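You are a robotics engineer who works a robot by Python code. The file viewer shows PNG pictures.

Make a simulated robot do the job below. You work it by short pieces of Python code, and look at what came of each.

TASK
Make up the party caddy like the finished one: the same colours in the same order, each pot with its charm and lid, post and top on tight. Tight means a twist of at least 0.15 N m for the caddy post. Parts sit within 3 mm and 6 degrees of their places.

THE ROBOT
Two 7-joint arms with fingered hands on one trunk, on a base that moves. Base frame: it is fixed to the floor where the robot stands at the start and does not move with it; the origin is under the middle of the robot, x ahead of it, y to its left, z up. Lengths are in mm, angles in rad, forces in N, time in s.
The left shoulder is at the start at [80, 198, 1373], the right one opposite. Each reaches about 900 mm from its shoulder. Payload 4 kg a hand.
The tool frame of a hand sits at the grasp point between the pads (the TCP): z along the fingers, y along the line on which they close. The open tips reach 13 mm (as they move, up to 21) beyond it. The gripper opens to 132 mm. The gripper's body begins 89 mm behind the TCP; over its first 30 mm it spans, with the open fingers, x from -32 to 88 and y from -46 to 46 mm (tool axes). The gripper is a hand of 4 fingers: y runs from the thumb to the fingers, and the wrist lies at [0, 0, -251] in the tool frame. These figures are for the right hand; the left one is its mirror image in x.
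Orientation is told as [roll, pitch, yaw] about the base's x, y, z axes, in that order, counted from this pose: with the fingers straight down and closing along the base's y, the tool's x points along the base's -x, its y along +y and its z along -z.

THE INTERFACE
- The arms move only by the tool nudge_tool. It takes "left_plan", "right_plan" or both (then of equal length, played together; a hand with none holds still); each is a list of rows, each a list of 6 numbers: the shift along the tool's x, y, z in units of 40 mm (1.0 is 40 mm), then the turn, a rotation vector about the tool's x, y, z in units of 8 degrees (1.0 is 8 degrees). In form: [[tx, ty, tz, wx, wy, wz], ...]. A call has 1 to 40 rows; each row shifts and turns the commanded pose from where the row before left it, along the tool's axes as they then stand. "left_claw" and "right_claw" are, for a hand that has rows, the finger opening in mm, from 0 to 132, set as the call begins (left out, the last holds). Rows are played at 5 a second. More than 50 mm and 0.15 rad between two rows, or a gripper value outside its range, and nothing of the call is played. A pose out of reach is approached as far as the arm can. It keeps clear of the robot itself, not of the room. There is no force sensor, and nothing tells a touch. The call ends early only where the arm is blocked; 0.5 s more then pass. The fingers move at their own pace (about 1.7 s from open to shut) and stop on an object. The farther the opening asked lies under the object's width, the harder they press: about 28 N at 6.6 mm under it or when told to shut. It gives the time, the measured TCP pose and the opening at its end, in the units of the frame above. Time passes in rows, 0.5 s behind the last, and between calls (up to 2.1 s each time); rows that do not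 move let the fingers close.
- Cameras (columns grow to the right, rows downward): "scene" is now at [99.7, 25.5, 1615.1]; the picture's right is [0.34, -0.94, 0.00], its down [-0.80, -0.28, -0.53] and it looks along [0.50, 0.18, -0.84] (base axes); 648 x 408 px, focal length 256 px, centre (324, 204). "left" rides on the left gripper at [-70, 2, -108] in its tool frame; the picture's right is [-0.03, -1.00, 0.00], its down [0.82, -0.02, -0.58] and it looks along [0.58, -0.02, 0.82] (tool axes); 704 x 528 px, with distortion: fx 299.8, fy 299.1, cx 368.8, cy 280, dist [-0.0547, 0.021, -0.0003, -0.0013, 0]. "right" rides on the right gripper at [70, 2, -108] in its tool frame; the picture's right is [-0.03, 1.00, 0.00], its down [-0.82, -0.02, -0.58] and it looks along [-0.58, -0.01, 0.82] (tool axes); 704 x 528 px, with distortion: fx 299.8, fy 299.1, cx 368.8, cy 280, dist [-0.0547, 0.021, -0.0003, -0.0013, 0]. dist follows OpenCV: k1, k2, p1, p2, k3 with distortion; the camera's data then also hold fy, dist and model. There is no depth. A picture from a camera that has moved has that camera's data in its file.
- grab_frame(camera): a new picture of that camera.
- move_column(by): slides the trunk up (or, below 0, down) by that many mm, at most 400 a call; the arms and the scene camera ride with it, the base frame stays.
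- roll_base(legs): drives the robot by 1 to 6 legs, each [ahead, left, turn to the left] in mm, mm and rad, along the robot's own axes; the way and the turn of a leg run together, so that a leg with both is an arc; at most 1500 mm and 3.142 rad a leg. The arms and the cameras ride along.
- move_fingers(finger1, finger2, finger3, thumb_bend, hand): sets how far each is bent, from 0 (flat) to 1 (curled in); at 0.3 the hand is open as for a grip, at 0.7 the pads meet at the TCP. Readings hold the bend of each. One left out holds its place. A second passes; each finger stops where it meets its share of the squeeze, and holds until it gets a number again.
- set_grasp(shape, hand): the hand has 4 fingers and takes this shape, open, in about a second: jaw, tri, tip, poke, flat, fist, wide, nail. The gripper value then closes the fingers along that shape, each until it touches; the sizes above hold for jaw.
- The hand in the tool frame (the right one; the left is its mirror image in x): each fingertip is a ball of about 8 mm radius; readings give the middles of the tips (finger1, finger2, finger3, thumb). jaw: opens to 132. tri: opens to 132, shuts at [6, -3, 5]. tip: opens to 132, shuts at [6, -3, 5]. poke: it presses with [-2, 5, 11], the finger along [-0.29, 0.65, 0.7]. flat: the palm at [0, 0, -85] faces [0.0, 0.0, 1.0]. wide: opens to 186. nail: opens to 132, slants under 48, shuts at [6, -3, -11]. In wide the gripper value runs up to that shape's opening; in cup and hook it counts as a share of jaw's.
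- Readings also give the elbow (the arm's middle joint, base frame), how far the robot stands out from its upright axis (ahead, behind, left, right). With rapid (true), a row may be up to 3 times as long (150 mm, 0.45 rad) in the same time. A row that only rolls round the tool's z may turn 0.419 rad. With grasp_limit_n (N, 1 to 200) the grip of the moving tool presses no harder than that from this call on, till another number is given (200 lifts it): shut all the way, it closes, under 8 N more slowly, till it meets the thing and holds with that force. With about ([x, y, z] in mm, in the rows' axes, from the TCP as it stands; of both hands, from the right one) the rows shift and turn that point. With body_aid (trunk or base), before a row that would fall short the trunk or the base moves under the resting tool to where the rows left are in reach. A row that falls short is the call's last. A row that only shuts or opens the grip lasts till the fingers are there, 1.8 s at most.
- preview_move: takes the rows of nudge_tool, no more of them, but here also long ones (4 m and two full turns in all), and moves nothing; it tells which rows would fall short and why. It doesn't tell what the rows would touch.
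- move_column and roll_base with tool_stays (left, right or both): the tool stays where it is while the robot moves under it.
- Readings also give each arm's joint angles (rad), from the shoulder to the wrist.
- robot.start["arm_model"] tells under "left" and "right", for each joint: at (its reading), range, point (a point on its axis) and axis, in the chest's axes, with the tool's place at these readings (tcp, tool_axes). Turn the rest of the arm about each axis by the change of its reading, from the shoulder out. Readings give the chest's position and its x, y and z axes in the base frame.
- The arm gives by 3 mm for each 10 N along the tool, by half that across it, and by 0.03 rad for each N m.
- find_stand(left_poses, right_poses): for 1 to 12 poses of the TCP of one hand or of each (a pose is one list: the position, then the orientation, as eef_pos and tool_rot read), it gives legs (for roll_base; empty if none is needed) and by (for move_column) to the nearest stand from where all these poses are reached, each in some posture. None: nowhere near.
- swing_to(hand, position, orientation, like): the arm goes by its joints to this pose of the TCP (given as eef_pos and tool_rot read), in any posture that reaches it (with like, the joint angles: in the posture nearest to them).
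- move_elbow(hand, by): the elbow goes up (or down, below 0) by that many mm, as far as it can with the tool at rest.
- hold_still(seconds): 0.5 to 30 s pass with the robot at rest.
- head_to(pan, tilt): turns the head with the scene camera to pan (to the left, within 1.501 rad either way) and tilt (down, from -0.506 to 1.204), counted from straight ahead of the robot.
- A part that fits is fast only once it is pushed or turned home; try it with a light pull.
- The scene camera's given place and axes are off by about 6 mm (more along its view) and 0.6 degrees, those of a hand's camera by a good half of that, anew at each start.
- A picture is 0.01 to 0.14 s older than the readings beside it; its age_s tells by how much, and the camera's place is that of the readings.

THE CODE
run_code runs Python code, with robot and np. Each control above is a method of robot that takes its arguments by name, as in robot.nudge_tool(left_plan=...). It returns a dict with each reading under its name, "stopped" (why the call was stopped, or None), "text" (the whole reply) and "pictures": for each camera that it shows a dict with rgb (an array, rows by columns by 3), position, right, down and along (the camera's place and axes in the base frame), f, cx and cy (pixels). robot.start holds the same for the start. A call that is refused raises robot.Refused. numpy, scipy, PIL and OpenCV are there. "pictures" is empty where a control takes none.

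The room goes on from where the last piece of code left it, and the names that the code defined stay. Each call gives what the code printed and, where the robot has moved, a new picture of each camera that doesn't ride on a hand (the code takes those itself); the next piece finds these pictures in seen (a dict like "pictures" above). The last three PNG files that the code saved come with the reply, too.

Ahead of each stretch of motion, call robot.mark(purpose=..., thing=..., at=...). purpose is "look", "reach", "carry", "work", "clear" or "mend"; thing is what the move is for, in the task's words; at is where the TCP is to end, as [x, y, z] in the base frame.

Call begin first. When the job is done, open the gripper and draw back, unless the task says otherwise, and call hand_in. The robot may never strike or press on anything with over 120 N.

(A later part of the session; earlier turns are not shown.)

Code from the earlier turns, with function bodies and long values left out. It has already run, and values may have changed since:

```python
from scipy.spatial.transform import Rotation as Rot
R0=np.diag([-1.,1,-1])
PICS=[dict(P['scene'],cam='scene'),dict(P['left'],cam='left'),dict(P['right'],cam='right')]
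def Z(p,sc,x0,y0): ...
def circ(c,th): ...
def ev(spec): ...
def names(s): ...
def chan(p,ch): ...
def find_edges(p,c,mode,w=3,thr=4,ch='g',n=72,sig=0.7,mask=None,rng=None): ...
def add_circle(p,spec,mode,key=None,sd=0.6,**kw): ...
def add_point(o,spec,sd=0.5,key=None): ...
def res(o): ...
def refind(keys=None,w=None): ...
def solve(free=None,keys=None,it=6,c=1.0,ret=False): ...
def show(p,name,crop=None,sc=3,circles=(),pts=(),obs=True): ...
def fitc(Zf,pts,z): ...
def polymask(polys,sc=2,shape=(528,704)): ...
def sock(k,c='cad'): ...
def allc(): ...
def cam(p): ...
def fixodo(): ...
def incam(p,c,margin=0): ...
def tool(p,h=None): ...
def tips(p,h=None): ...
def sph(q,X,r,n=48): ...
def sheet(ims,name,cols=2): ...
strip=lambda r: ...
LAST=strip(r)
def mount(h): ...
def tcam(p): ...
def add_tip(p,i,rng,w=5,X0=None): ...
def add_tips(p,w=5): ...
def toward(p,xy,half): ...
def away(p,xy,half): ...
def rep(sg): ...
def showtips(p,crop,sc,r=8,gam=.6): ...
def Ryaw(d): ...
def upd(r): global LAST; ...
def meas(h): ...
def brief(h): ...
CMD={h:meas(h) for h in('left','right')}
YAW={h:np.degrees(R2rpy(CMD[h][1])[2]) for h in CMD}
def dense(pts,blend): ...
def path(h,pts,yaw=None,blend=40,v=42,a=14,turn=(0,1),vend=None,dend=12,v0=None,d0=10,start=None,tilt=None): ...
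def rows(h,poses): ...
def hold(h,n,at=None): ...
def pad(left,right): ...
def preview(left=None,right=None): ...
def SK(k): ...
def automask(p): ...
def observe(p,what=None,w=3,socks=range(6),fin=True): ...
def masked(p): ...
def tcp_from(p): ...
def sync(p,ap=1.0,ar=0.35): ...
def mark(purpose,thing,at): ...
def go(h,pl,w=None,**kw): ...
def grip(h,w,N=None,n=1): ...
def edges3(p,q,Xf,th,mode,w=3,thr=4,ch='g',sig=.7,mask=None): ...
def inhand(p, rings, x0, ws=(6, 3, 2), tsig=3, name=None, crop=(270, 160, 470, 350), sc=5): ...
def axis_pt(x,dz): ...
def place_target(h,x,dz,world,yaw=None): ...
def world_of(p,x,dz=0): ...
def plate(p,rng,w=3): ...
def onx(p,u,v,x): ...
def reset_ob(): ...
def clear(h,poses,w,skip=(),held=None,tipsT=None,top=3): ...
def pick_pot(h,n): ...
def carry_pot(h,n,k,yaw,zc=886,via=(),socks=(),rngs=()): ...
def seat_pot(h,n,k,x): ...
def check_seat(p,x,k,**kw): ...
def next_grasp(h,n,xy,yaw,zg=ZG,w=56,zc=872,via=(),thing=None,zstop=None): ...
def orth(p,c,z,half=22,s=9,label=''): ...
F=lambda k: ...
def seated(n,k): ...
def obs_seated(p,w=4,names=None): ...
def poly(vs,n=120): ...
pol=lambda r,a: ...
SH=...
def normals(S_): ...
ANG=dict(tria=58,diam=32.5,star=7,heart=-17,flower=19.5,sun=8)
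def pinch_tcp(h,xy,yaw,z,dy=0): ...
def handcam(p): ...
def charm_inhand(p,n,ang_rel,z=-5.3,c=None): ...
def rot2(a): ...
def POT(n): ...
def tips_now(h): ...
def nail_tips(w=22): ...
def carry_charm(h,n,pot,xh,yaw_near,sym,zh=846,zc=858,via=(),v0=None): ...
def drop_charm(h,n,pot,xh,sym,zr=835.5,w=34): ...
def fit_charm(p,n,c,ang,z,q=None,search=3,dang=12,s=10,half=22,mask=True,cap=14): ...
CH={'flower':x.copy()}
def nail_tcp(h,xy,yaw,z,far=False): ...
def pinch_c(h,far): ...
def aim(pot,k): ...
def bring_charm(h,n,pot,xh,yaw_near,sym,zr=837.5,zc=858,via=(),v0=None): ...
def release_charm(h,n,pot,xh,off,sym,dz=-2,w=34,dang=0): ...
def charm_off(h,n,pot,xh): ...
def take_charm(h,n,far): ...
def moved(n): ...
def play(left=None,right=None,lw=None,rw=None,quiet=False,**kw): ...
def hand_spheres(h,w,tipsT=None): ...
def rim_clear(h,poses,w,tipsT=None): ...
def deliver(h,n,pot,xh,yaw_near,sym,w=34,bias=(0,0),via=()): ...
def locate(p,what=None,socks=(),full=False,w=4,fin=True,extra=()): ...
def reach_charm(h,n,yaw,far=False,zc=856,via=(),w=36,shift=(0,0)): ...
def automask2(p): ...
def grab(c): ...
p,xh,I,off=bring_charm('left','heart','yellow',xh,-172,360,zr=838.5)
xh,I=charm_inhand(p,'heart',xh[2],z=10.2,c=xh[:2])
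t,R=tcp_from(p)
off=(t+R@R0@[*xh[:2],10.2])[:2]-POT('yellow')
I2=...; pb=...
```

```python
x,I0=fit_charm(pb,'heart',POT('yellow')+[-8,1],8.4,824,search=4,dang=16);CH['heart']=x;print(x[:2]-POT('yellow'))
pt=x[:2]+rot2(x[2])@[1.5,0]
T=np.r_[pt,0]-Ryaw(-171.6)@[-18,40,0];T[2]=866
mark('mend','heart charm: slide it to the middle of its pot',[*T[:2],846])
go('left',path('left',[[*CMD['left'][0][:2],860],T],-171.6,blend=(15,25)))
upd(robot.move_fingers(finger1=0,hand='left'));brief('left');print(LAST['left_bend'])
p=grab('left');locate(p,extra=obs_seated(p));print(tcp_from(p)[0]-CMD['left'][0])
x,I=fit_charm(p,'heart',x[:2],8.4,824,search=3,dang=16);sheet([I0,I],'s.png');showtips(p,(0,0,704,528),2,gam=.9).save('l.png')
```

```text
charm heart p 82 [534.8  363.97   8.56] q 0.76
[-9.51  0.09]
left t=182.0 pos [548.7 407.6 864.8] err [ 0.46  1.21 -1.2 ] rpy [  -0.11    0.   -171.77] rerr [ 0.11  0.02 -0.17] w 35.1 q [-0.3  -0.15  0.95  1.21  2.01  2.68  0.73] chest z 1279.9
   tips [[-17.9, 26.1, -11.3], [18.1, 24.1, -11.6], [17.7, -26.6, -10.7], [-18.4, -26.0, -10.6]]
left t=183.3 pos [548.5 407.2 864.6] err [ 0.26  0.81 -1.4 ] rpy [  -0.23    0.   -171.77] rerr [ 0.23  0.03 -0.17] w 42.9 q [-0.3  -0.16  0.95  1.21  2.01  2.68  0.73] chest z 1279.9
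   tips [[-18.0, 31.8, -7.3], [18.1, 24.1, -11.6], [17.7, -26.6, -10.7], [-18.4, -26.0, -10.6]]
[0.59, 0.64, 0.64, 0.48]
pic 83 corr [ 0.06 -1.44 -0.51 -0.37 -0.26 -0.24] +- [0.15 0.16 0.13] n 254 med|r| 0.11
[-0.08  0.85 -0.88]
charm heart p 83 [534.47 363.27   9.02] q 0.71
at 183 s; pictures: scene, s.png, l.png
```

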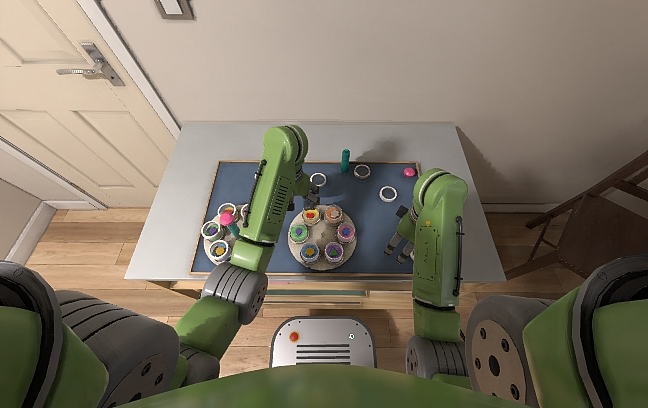

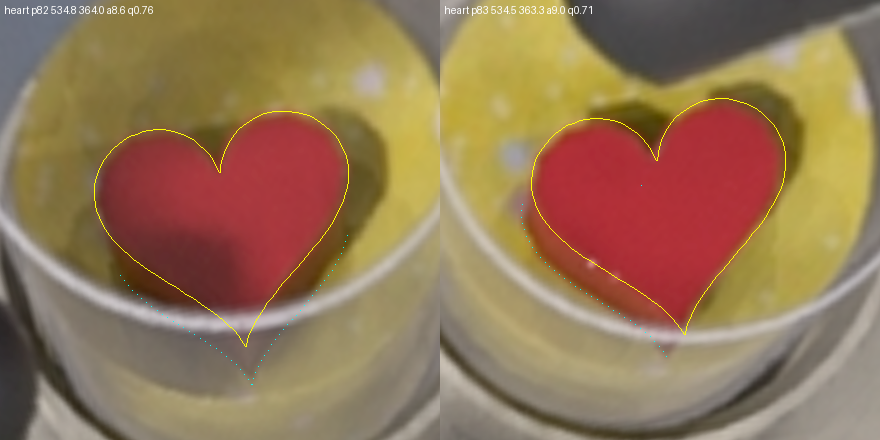

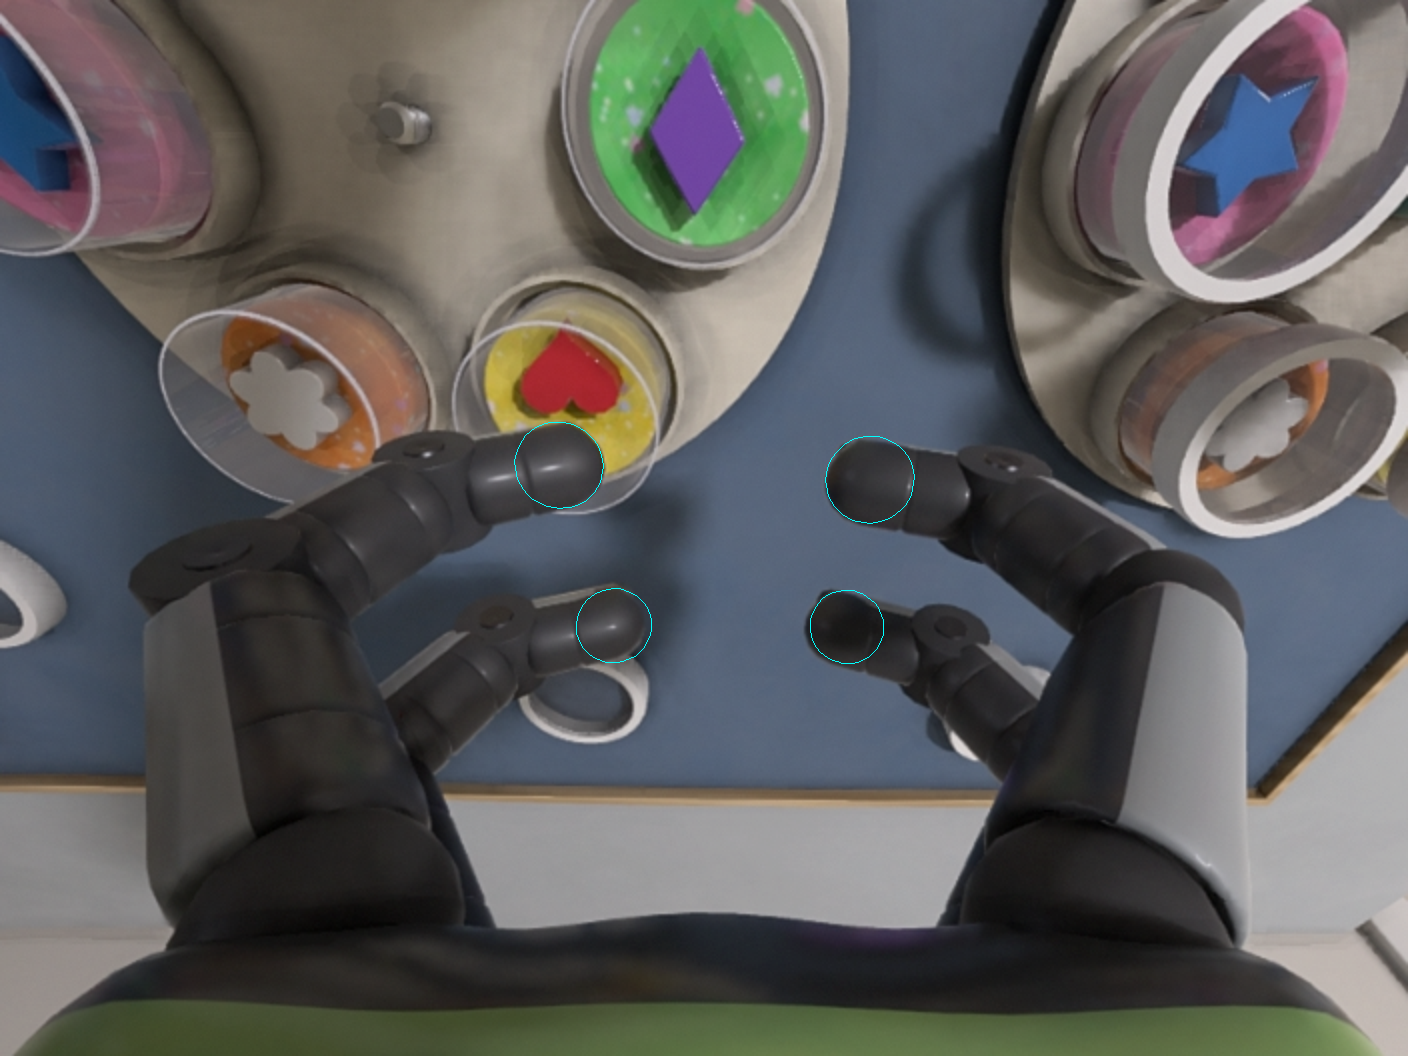

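```python
print(tips_now('left'));p=grab('left');show(p,'l.png',None,1.5,obs=False)
```

```text
[[-17.98  31.1   -7.  ]
 [ 18.4   24.34 -10.  ]
 [ 18.78 -26.14 -10.  ]
 [-17.57 -26.46 -10.  ]]
at 183 s; pictures: scene, l.png
```

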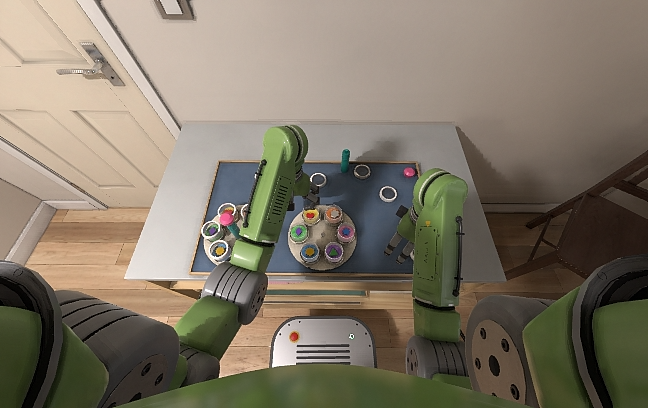

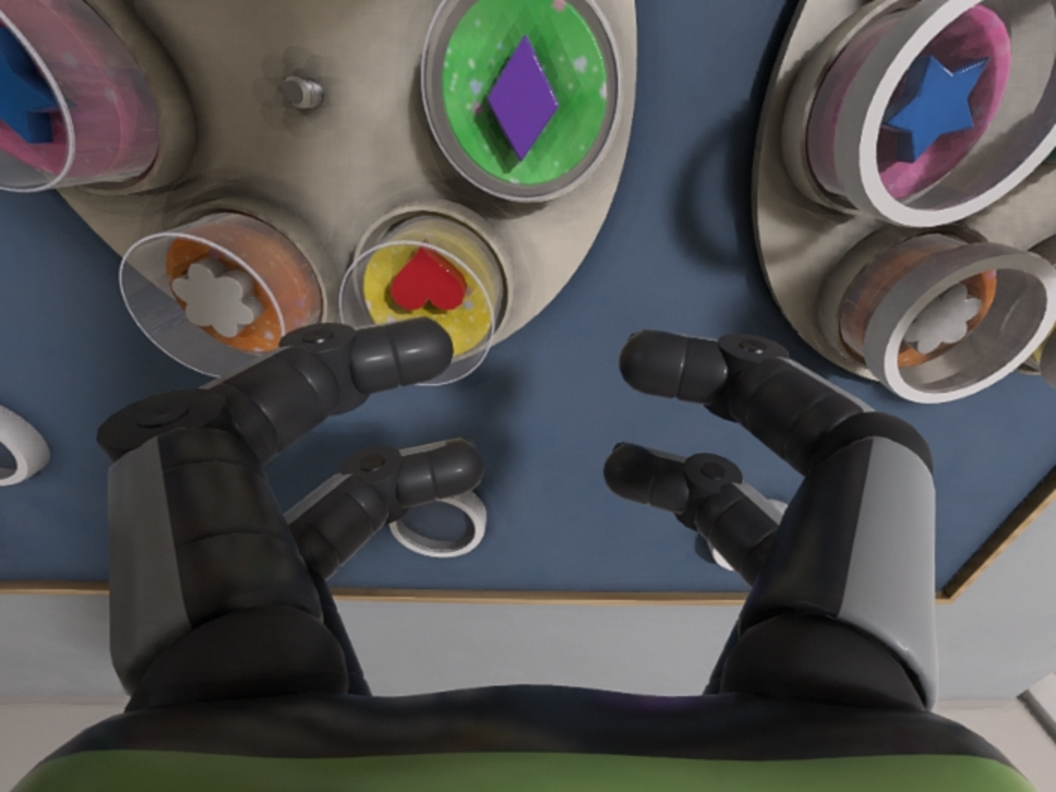

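```python
go('left',hold('left',1),grasp_limit_n=200)
upd(robot.move_fingers(finger1=0,hand='left'));brief('left');print(LAST['left_bend'])
p=grab('left');show(p,'l.png',None,1.5,obs=False)
```

```text
left t=184.0 pos [548.5 407.2 864.6] err [ 0.26  0.81 -1.4 ] rpy [  -0.23    0.   -171.77] rerr [ 0.23  0.03 -0.17] w 63.0 q [-0.3  -0.16  0.95  1.21  2.01  2.68  0.73] chest z 1279.9
   tips [[-18.5, 51.9, -4.6], [18.1, 24.1, -11.6], [17.7, -26.6, -10.7], [-18.4, -26.0, -10.6]]
left t=185.3 pos [548.5 407.2 864.6] err [ 0.26  0.81 -1.4 ] rpy [  -0.23    0.   -171.77] rerr [ 0.23  0.03 -0.17] w 85.0 q [-0.3  -0.16  0.95  1.21  2.01  2.68  0.73] chest z 1279.9
   tips [[-18.0, 74.4, -0.9], [18.1, 24.1, -11.6], [17.7, -26.6, -10.7], [-18.4, -26.0, -10.6]]
[0.3, 0.64, 0.64, 0.44]
at 185 s; pictures: scene, l.png
```

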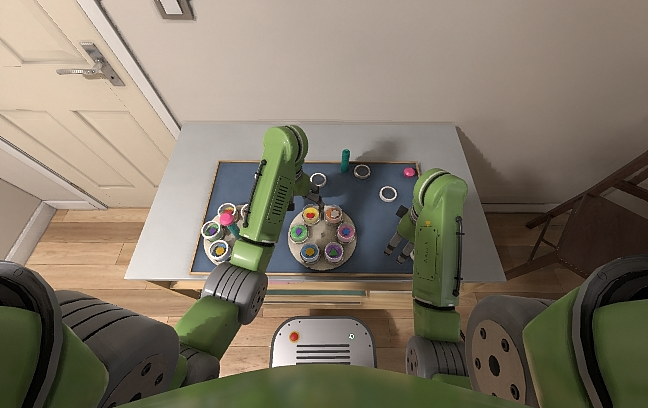

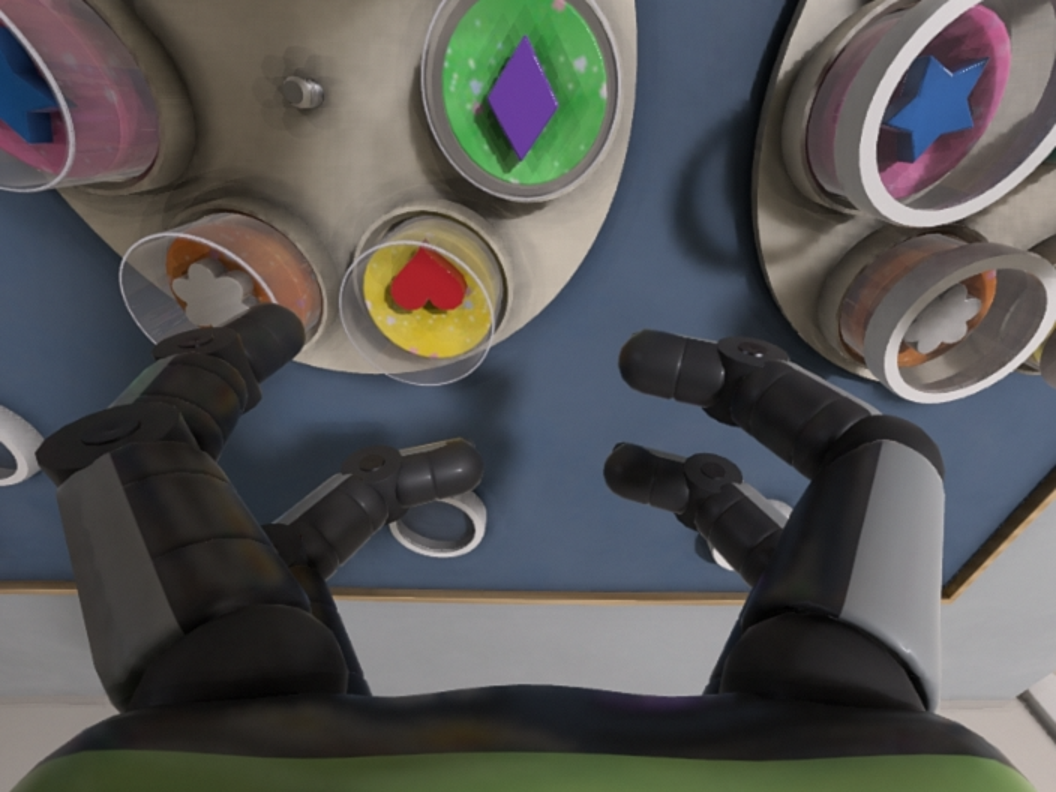

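```python
print(tips_now('left'));p=grab('left');show(p,'l.png',None,1.5,obs=False)
```

```text
[[-17.19  73.67   0.  ]
 [ 18.4   24.34 -10.  ]
 [ 18.78 -26.14 -10.  ]
 [-17.57 -26.46 -10.  ]]
at 185 s; pictures: scene, l.png
```

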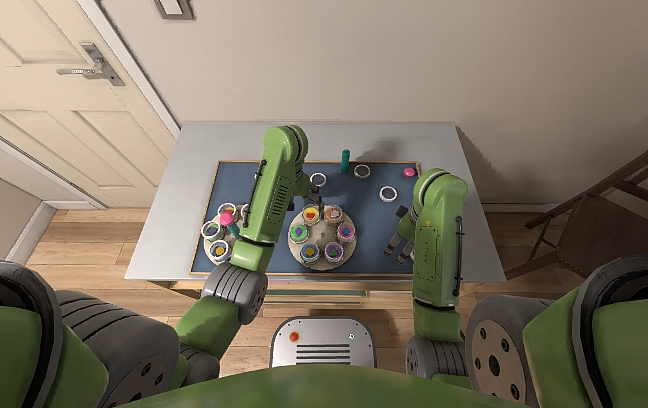

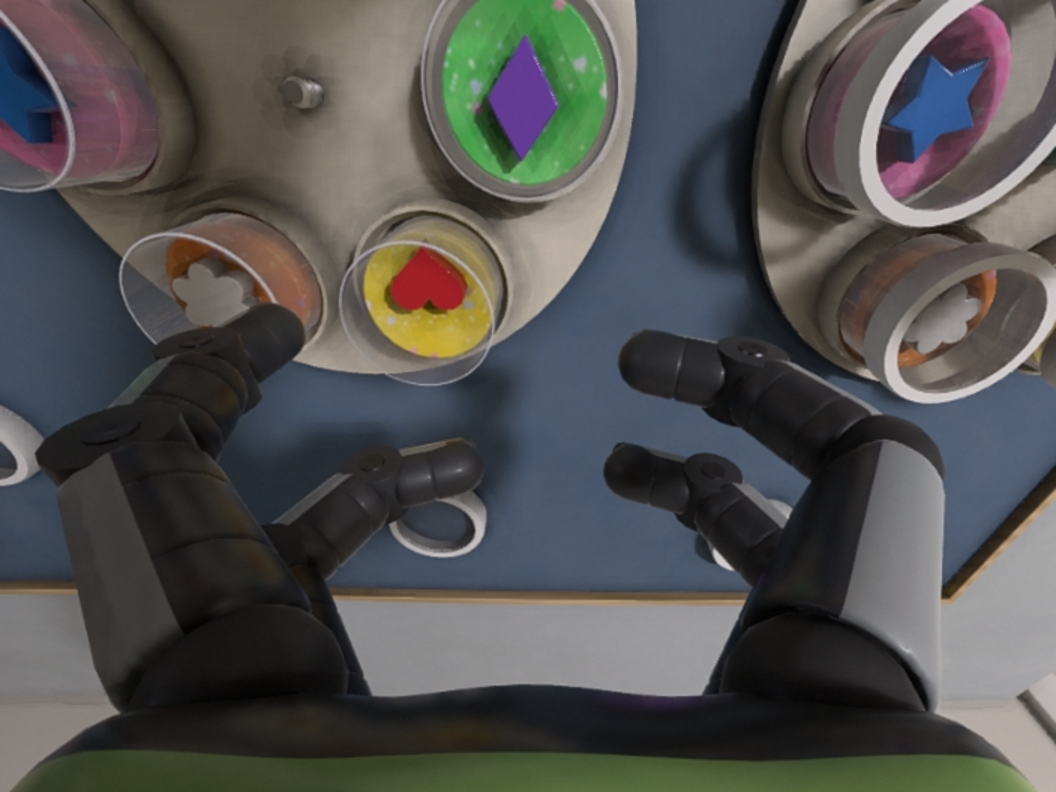

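```python
def tilt_for(yaw,deg): y=Ryaw(yaw)[:,1];return deg*np.cross([0,0,1],y)
def Rt(yaw,deg): return Rot.from_rotvec(np.radians(tilt_for(yaw,deg))).as_matrix()@Ryaw(yaw)
TIP=np.array([-18,74.2,-.7]);LEAN=13
def poke_tcp(xyz,yaw): return np.array(xyz,float)-Rt(yaw,LEAN)@TIP
pt=np.array([534.6,363.6])+rot2(8.7)@[1.5,0]
T=poke_tcp([*pt,848],-171.6);print(T)
for X in LAST['left_fingertips']: print(poke_tcp([*pt,831],-171.6)+Rt(-171.6,LEAN)@X)
go('left',path('left',[T],-171.6,tilt=tilt_for(-171.6,LEAN),v=12,a=6))
p=grab('left');locate(p,extra=obs_seated(p));t,R=tcp_from(p);print(t-CMD['left'][0],t+R@LAST['left_fingertips'][0],pt)
showtips(p,(0,0,704,528),2,gam=.9).save('l.png')
```

```text
[543.31 438.13 864.01]
[536.12 363.59 831.15]
[565.02 414.97 852.89]
[557.38 463.98 863.42]
[521.75 458.15 863.19]
left t=186.8 pos [543.8 437.4 863.2] err [ 0.49 -0.73 -0.81] rpy [ -13.12   -0.06 -171.83] rerr [ 0.11  0.07 -0.23] w 109.2 q [-0.36 -0.19  1.05  1.06  1.8   2.65  0.72] chest z 1282.1
   tips [[-17.8, 97.4, -8.5], [18.1, 24.1, -11.6], [17.7, -26.6, -10.7], [-18.4, -26.0, -10.6]]
pic 87 corr [ 0.01 -0.59  0.61 -1.41 -0.7   1.17] +- [0.1  0.12 0.1 ] n 231 med|r| 0.13
[-0.1   0.35 -0.02] [539.35 340.13 850.31] [536.08 363.83]
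at 187 s; pictures: scene, l.png
```

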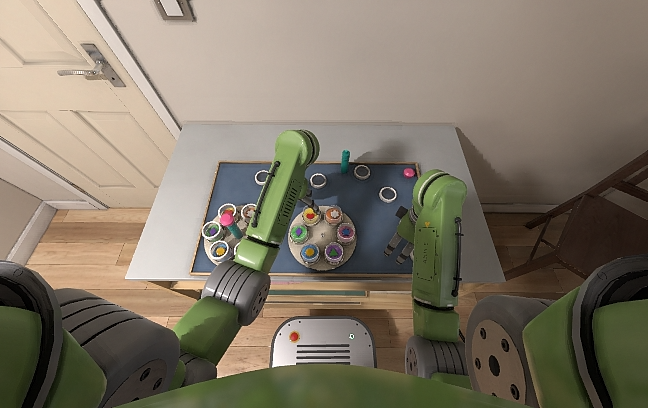

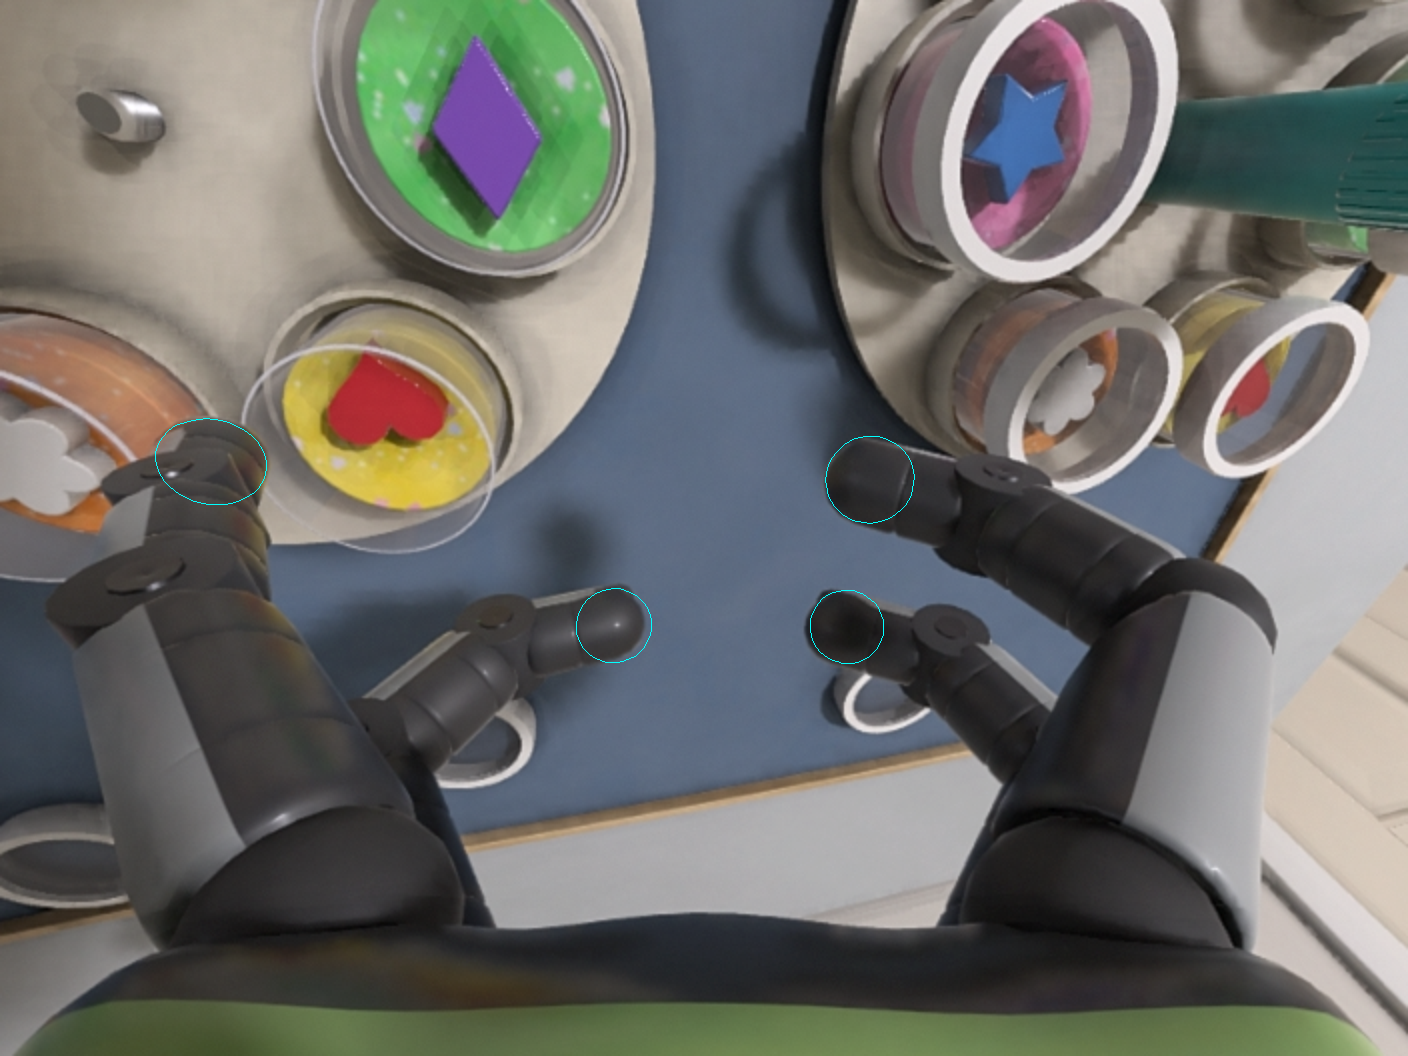

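```python
print(LAST['left_bend'])
upd(robot.hold_still(seconds=1.0));brief('left');print(LAST['left_bend'])
p=grab('left');showtips(p,(0,0,704,528),1.5,gam=.9).save('l.png')
```

```text
[0.06, 0.64, 0.64, 0.4]
left t=187.8 pos [543.9 437.3 863.2] err [ 0.59 -0.83 -0.81] rpy [ -13.12   -0.06 -171.83] rerr [ 0.11  0.07 -0.23] w 113.7 q [-0.36 -0.19  1.05  1.06  1.8   2.65  0.72] chest z 1282.1
   tips [[-18.0, 102.9, -12.1], [18.1, 24.1, -11.6], [17.7, -26.6, -10.7], [-18.4, -26.0, -10.6]]
[0.0, 0.64, 0.64, 0.4]
at 188 s; pictures: scene, l.png
```

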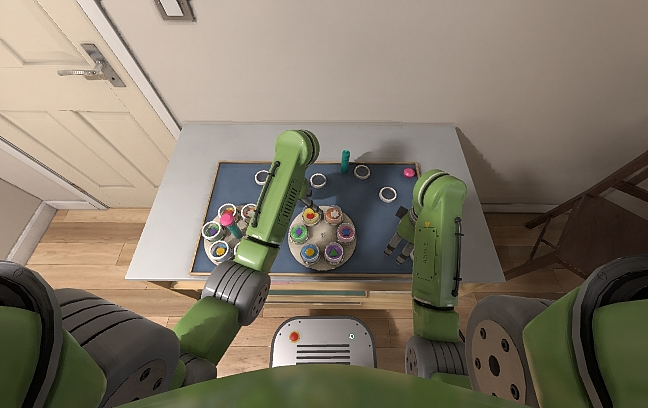

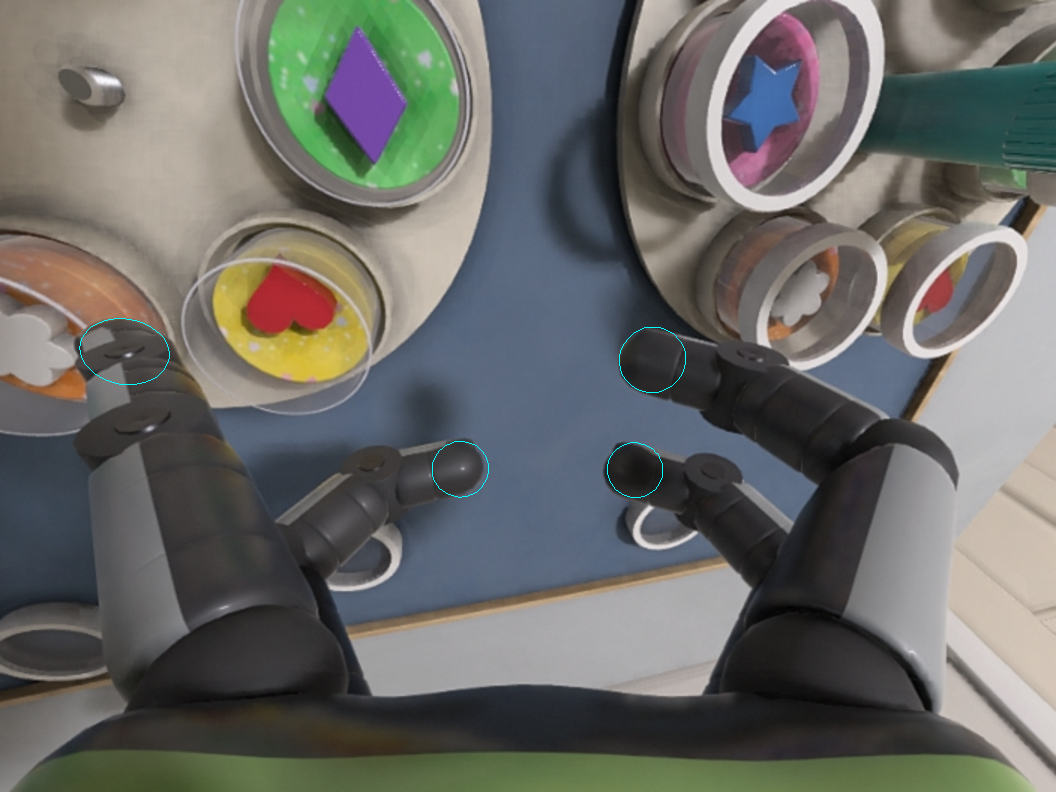

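```python
TIP=np.array([-18,103,-12.1]);LEAN=17
def pk(pts,yaw=None,**kw):
    yaw=YAW['left'] if yaw is None else yaw
    return path('left',[poke_tcp(X,yaw) for X in pts],yaw,tilt=tilt_for(yaw,LEAN),**kw)
def tipworld(p): t,R=tcp_from(p);return t+R@np.array(p['st']['left_fingertips'][0])
pl=pk([[*pt,849],[*pt,829.8]],blend=(20,8),turn=(0,-15),v=10,a=6,vend=3,dend=6)
go('left',pl)
pa=grab('left');locate(pa,extra=obs_seated(pa));print(tipworld(pa),pt)
d=POT('yellow')-np.array([534.6,363.6]);print(d)
go('left',pk([[*(pt+d*1.03),829.8]],v=3,a=3))
pb=grab('left');locate(pb,extra=obs_seated(pb));print(tipworld(pb))
sheet([show(q_,None,(0,130,260,330),3) for q_ in(pa,pb)],'l.png')
```

```text
left t=189.7 pos [539.9 467.2 847.5] err [ 0.92 -0.2  -0.84] rpy [ -16.84    0.06 -171.72] rerr [-0.15 -0.08 -0.12] w 119.0 q [-0.33 -0.2   1.    1.09  1.79  2.58  0.73] chest z 1282.1
   tips [[-17.3, 108.2, -18.3], [18.1, 24.1, -11.6], [17.7, -26.6, -10.7], [-18.4, -26.0, -10.6]]
pic 89 corr [-0.34 -0.58  0.09 -0.09 -0.73  0.49] +- [0.15 0.23 0.13] n 133 med|r| 0.13
[538.08 357.41 834.19] [536.08 363.83]
[9.71 0.28]
left t=191.2 pos [550.7 466.9 848. ] err [ 1.71 -0.78 -0.34] rpy [ -16.9     0.06 -171.72] rerr [-0.09 -0.07 -0.12] w 117.9 q [-0.33 -0.15  0.97  1.06  1.8   2.57  0.74] chest z 1282.1
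   tips [[-17.8, 106.7, -16.2], [18.1, 24.1, -11.6], [17.7, -26.6, -10.7], [-18.4, -26.0, -10.6]]
pic 90 corr [ 0.44  0.34  0.5  -1.62  0.31 -0.74] +- [0.17 0.2  0.11] n 147 med|r| 0.12
[547.69 358.92 833.49]
at 191 s; pictures: scene, l.png
```

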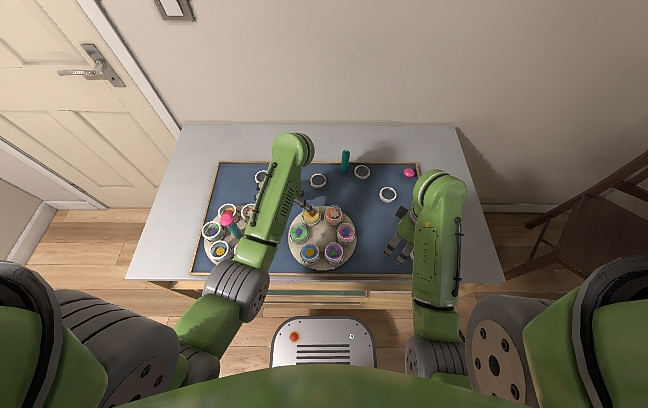

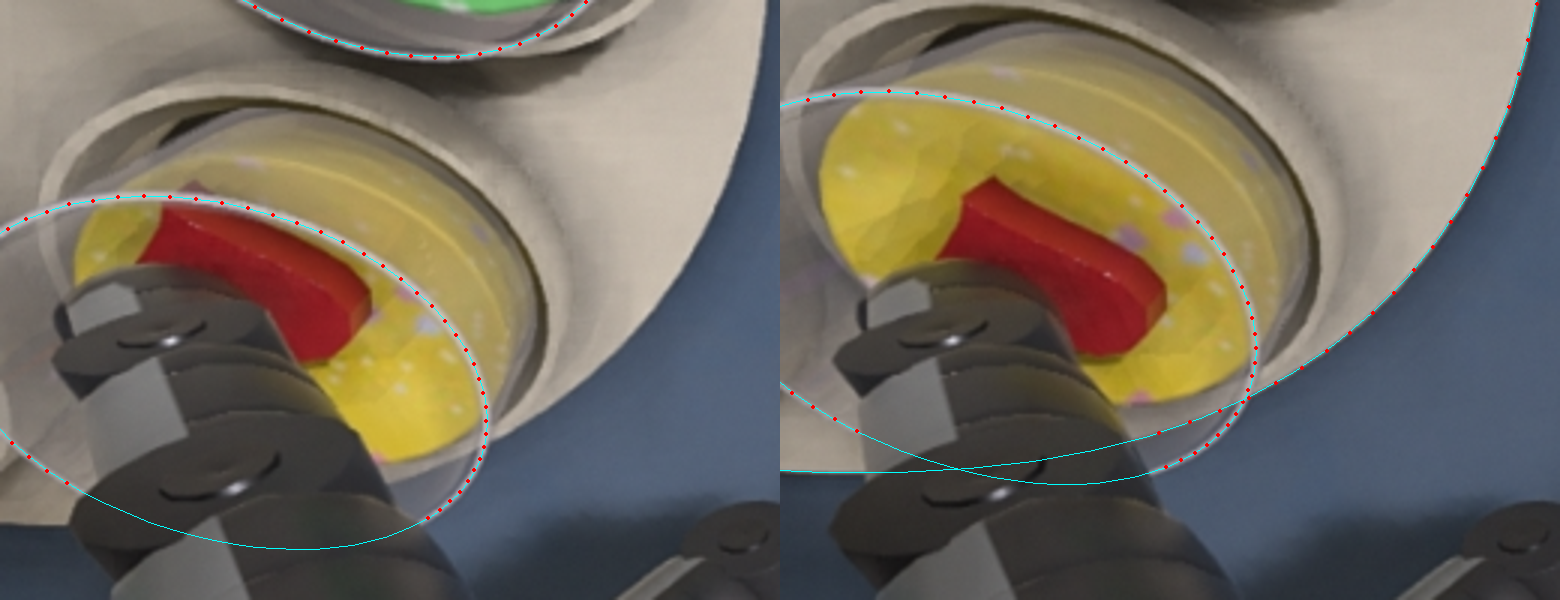

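```python
x,I0=fit_charm(pa,'heart',np.array([534.6,362]),8.4,824,search=5,dang=16)
x,I1=fit_charm(pb,'heart',POT('yellow'),8.4,824,search=5,dang=16)
cur=pt+d*1.03
go('left',pk([[*cur,838],[*cur,850]],v=8,a=4,v0=3,d0=5))
p=grab('left');locate(p,extra=obs_seated(p));print(tipworld(p))
x,I2=fit_charm(p,'heart',POT('yellow'),8.4,824,search=5,dang=16);print(x[:2]-POT('yellow'))
x5,I3=fit_charm(PICS[83],'flower',POT('orange'),10,824,search=4,dang=16);print(x5[:2]-POT('orange'))
sheet([I0,I1,I2,I3],'s.png',4);show(p,'l.png',(0,100,350,330),4)
```

```text
charm heart p 89 [535.97 357.92   5.1 ] q 0.66
charm heart p 90 [545.99 358.96   7.3 ] q 0.66
left t=192.7 pos [549.4 468.2 866.9] err [ 0.41  0.52 -1.64] rpy [ -17.02    0.   -171.72] rerr [ 0.02  0.   -0.12] w 113.2 q [-0.33 -0.18  1.06  1.03  1.74  2.63  0.67] chest z 1282.1
   tips [[-17.9, 101.7, -12.0], [18.1, 24.1, -11.6], [17.7, -26.6, -10.7], [-18.4, -26.0, -10.6]]
pic 91 corr [-0.57 -0.44  1.08 -0.53  1.43  0.24] +- [0.18 0.27 0.12] n 136 med|r| 0.13
[545.64 365.43 850.03]
charm heart p 91 [543.99 368.69   9.78] q 0.66
[-0.32  4.82]
charm flower p 83 [554.83 289.79  12.62] q 0.76
[ 1.59 -4.64]
at 193 s; pictures: scene, s.png, l.png
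```

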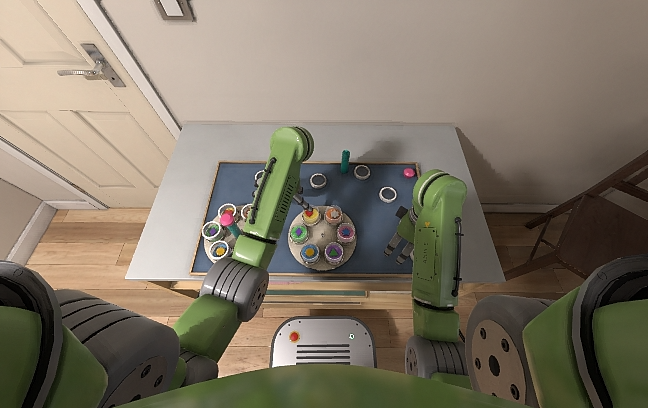

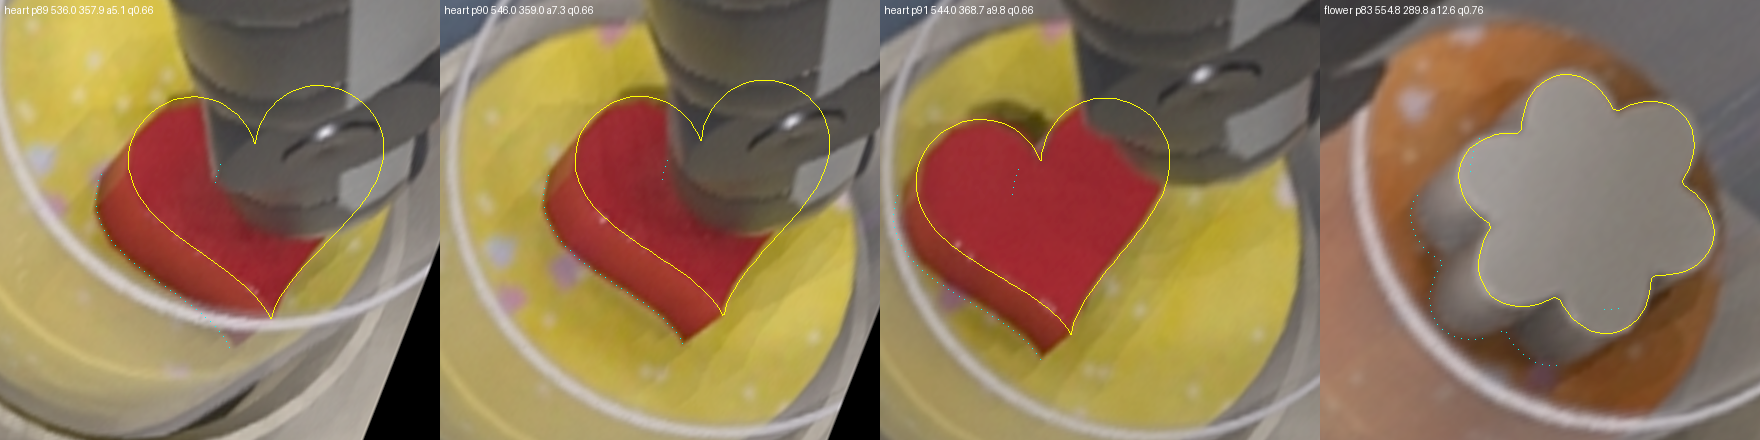

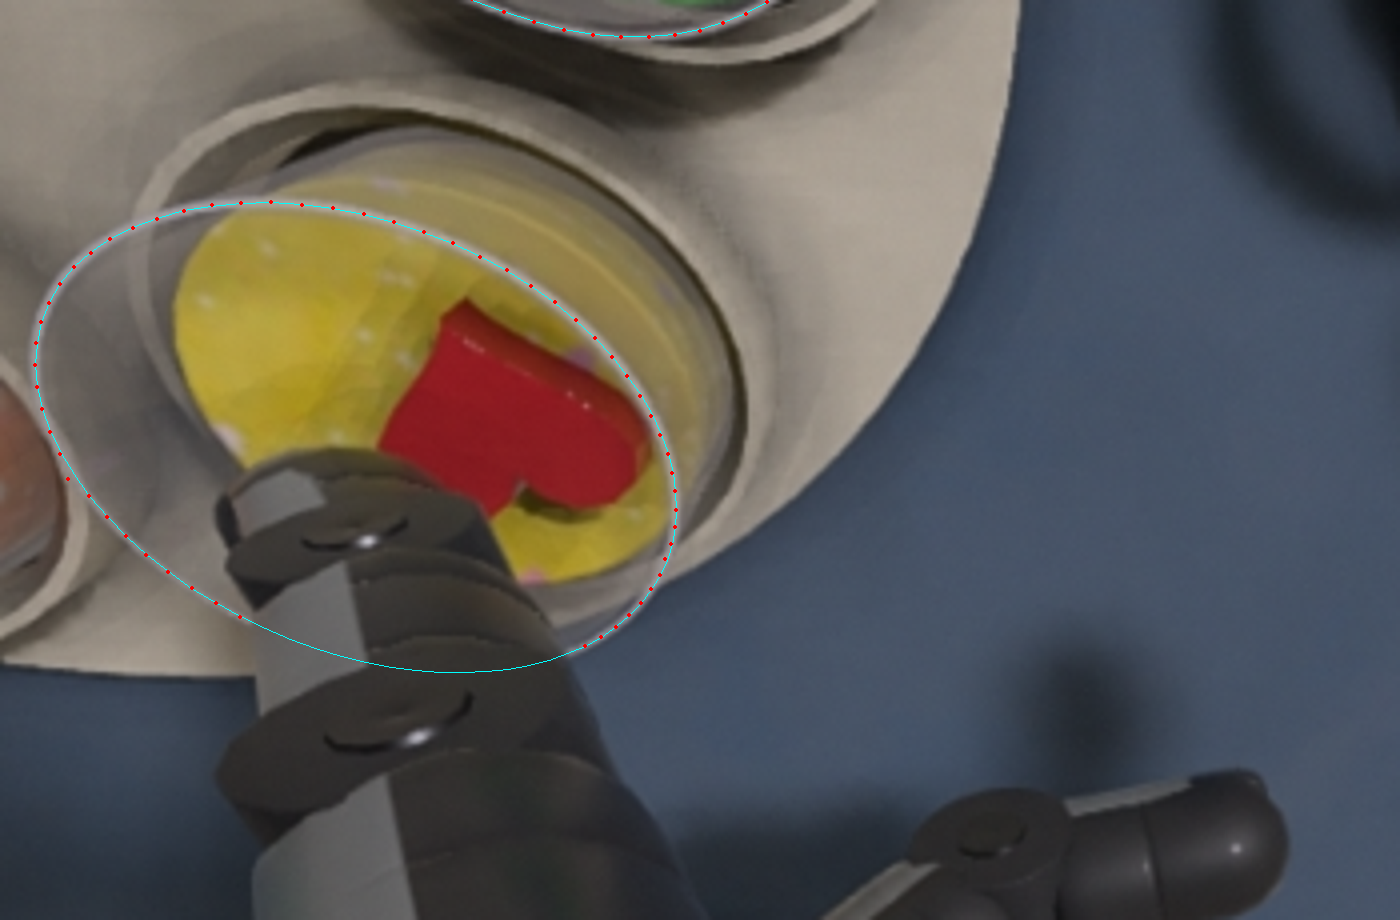

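```python
def multi(n,pot,ids,c=None,ang=8.4,z0=825):
    A=[];b=[];an=[]
    for i in ids:
        q=PICS[i];x,_=fit_charm(q,n,POT(pot) if c is None else c,ang,z0,search=3.75,dang=8);C=cam(q)['position'];s=(x[:2]-C[:2])/(C[2]-z0)
        A+=[[1,0,s[0]],[0,1,s[1]]];b+=list(x[:2]);an.append(x[2])
    A=np.array(A);s=np.linalg.lstsq(A,b,rcond=None)[0];print('==',n,s[:2]-POT(pot),'z %.2f'%(z0+s[2]),'res',A@s-b,'ang',np.mean(an)-8.4);return s
multi('diam','green',[65,82,83,87]);multi('flower','orange',[44,83,58],c=POT('orange')+[1,-3],ang=12);multi('star','pink',[58,82]);multi('sun','blue',[53,65]);
```

```text
charm diam p 65 [479.78 389.16   5.32] q 0.73
charm diam p 82 [479.46 389.53   5.99] q 0.89
charm diam p 83 [479.51 389.38   5.67] q 0.94
charm diam p 87 [479.52 389.33   5.62] q 0.95
== diam [1.49 0.17] z 825.64 res [-0.04  0.07  0.11  0.02 -0.03 -0.05 -0.04 -0.04] ang -2.7509848428841526
charm flower p 44 [554.16 291.12  11.58] q 0.84
charm flower p 83 [554.38 290.47  12.2 ] q 0.77
charm flower p 58 [554.85 291.11   8.97] q 0.60
== flower [ 0.88 -3.57] z 825.65 res [ 0.08  0.    0.07 -0.07 -0.15  0.07] ang 2.516887739305261
charm star p 58 [500.79 249.92   7.32] q 0.81
charm star p 82 [500.23 249.1    8.32] q 0.65
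== star [0.58 0.2 ] z 825.89 res [-0.23  0.03  0.23 -0.03] ang -0.5792067718760592
charm sun p 53 [423.16 345.04  10.45] q 0.73
charm sun p 65 [422.61 344.77   9.75] q 0.87
== sun [-0.14  0.06] z 825.61 res [-0.02  0.04  0.02 -0.04] ang 1.6962590431731872
at 193 s; pictures: none, as the robot has not moved
```

```python
ZT=825.65;TIP=np.array([-18,102.3,-12.1])
def nudge(n,pot,x,com=0,zp=832.7,bias=(0,-.6),first=(),yaw=None,zl=846):
    pt=x[:2]+rot2(x[2])@[com,0];d=POT(pot)-x[:2]+np.array(bias)
    mark('mend',n+' charm: slide it to the middle of its pot',poke_tcp([*(pt+d),zp],YAW['left'] if yaw is None else yaw))
    go('left',pk(list(first)+[[*pt,850],[*pt,zp]],yaw,blend=[30]*len(first)+[(20,8)],turn=(0,-15),v=25,a=8,vend=3,dend=6))
    pa=grab('left');locate(pa,extra=obs_seated(pa));print('tip',tipworld(pa),pt)
    go('left',pk([[*(pt+d),zp]],v=2.5,a=3)+pk([[*(pt+d),zp]])[:0])
    pb=grab('left');locate(pb,extra=obs_seated(pb));print('tip',tipworld(pb),pt+d)
    go('left',pk([[*(pt+d),zl]],v=8,a=4,v0=2,d0=3))
    p=grab('left');locate(p,extra=obs_seated(p))
    x2,I=fit_charm(p,n,POT(pot),x[2],ZT,search=6,dang=12);CH[n]=x2;print('NOW',x2[:2]-POT(pot),x2[2]-8.4)
    sheet([show(q_,None,(0,130,260,330),2.2) for q_ in(pa,pb,p)]+[I],'l.png');return x2
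x,_=fit_charm(p,'heart',POT('yellow')+[-1,5],8.4,ZT,search=3,dang=8)
x=nudge('heart','yellow',x,com=1.5,zl=850)
```

```text
charm heart p 91 [543.41 369.28   9.61] q 0.64
left t=194.0 pos [549.1 472.8 851.7] err [1.21 0.36 0.66] rpy [ -17.02    0.06 -171.83] rerr [ 0.02 -0.05 -0.23] w 114.8 q [-0.31 -0.16  0.99  1.07  1.79  2.58  0.71] chest z 1282.1
   tips [[-17.8, 103.7, -12.7], [18.1, 24.1, -11.6], [17.7, -26.6, -10.7], [-18.4, -26.0, -10.6]]
pic 92 corr [-0.14 -0.41 -0.37 -0.76  0.09 -0.11] +- [0.18 0.26 0.13] n 114 med|r| 0.14
tip [544.88 368.01 834.05] [544.89 369.53]
left t=195.1 pos [549.6 465.5 850.7] err [ 0.81 -0.94 -0.34] rpy [ -16.84    0.   -171.72] rerr [-0.15 -0.02 -0.12] w 112.6 q [-0.33 -0.15  0.98  1.06  1.79  2.58  0.73] chest z 1282.1
   tips [[-18.3, 102.3, -10.9], [18.1, 24.1, -11.6], [17.7, -26.6, -10.7], [-18.4, -26.0, -10.6]]
pic 93 corr [-0.72 -0.46 -1.03 -0.51  0.26  0.86] +- [0.15 0.19 0.11] n 152 med|r| 0.13
tip [545.29 362.87 832.36] [545.79 363.53]
left t=197.1 pos [548.7 466.8 868. ] err [-0.09  0.36 -0.34] rpy [ -16.96    0.06 -171.66] rerr [-0.03 -0.06 -0.06] w 114.7 q [-0.33 -0.17  1.06  1.03  1.74  2.64  0.67] chest z 1282.1
   tips [[-17.7, 103.9, -14.0], [18.1, 24.1, -11.6], [17.7, -26.6, -10.7], [-18.4, -26.0, -10.6]]
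pic 94 corr [-0.57 -1.41 -0.02  0.07  0.45 -0.64] +- [0.17 0.21 0.11] n 169 med|r| 0.12
charm heart p 94 [544.47 363.57   8.92] q 0.68
NOW [ 0.16 -0.3 ] 0.5224511820682114
at 197 s; pictures: scene, l.png
```

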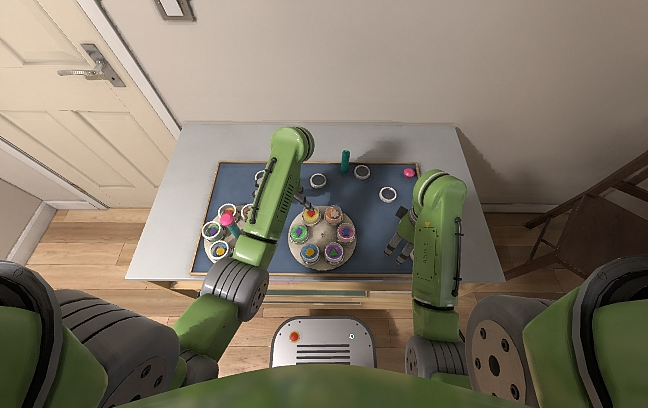

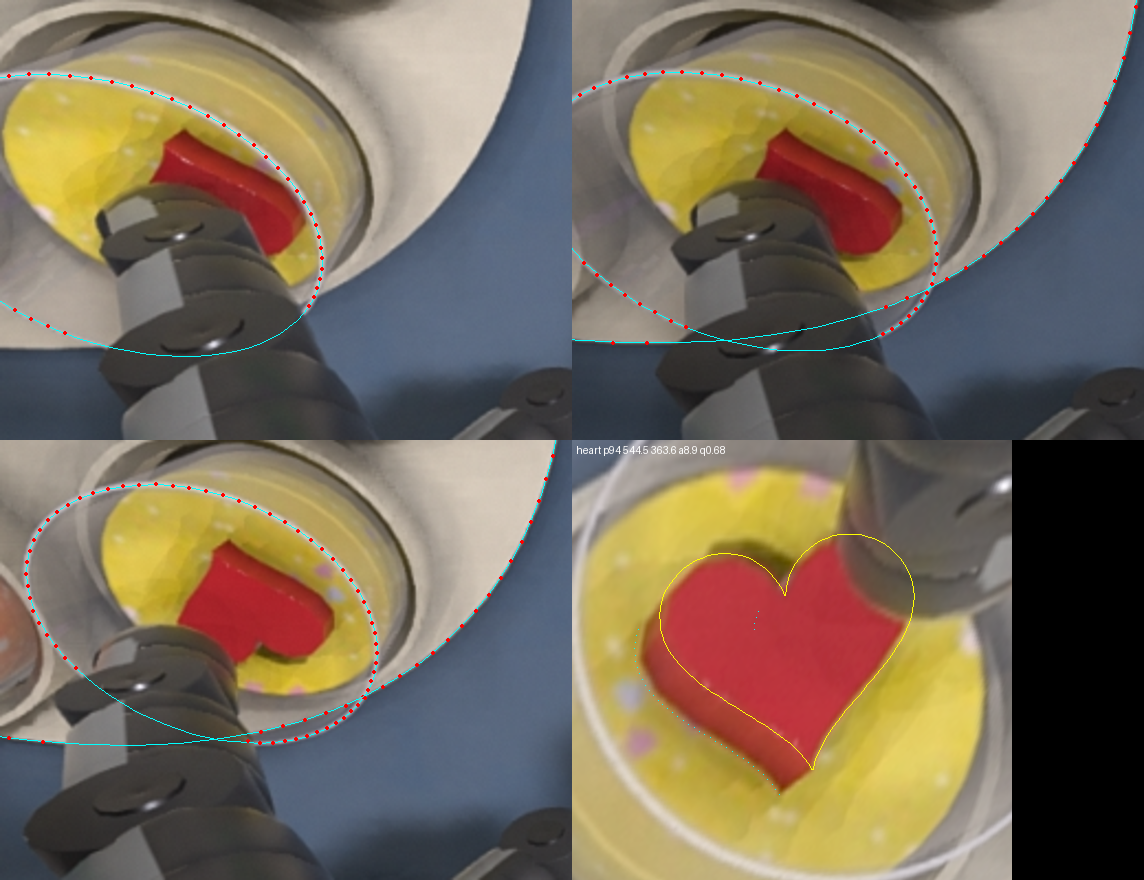

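```python
import inspect
pL=PICS[-1];print(pL['id'],pL['cam'])
xt,It=fit_charm(PICS[77],'tria',POT('purple'),12,ZT,search=5)
print('tria',xt[:2]-POT('purple'),xt[2]-8.4)
print({k:(np.round(v,2)) for k,v in CH.items()})
try:
    xf,If=fit_charm(pL,'flower',POT('orange'),10.9,ZT,search=5)
    print('flower',xf[:2]-POT('orange'),xf[2]-8.4)
except Exception as e: print(e)
ps=grab('scene')
sheet([It,If,show(pL,None,(0,0,704,528),1),show(ps,None,(0,0,648,408),1.1)],'a.png')
print(SH['tria'].mean(0),SH['tria'].min(0),SH['tria'].max(0),SH['flower'].min(0),SH['flower'].max(0))
```

```text
94 left
charm tria p 77 [430.24 277.73  12.93] q 0.74
tria [-3.04  1.08] 4.532363135602134
{'flower': array([554.35, 291.5 ,  12.24]), 'sun': array([423.8 , 345.08,  10.45]), 'star': array([501.2 , 250.04,   7.34]), 'diam': array([480.13, 388.97,   5.2 ]), 'tria': array([431.15, 278.42,  12.92]), 'heart': array([544.47, 363.57,   8.92])}
charm flower p 94 [548.24 289.44  -1.1 ] q 0.00
flower [-5. -5.] -9.5
[-0. -0.] [ -7.1  -12.14] [13.93 12.14] [-13.18 -11.95] [13.18 11.95]
at 197 s; pictures: a.png
```

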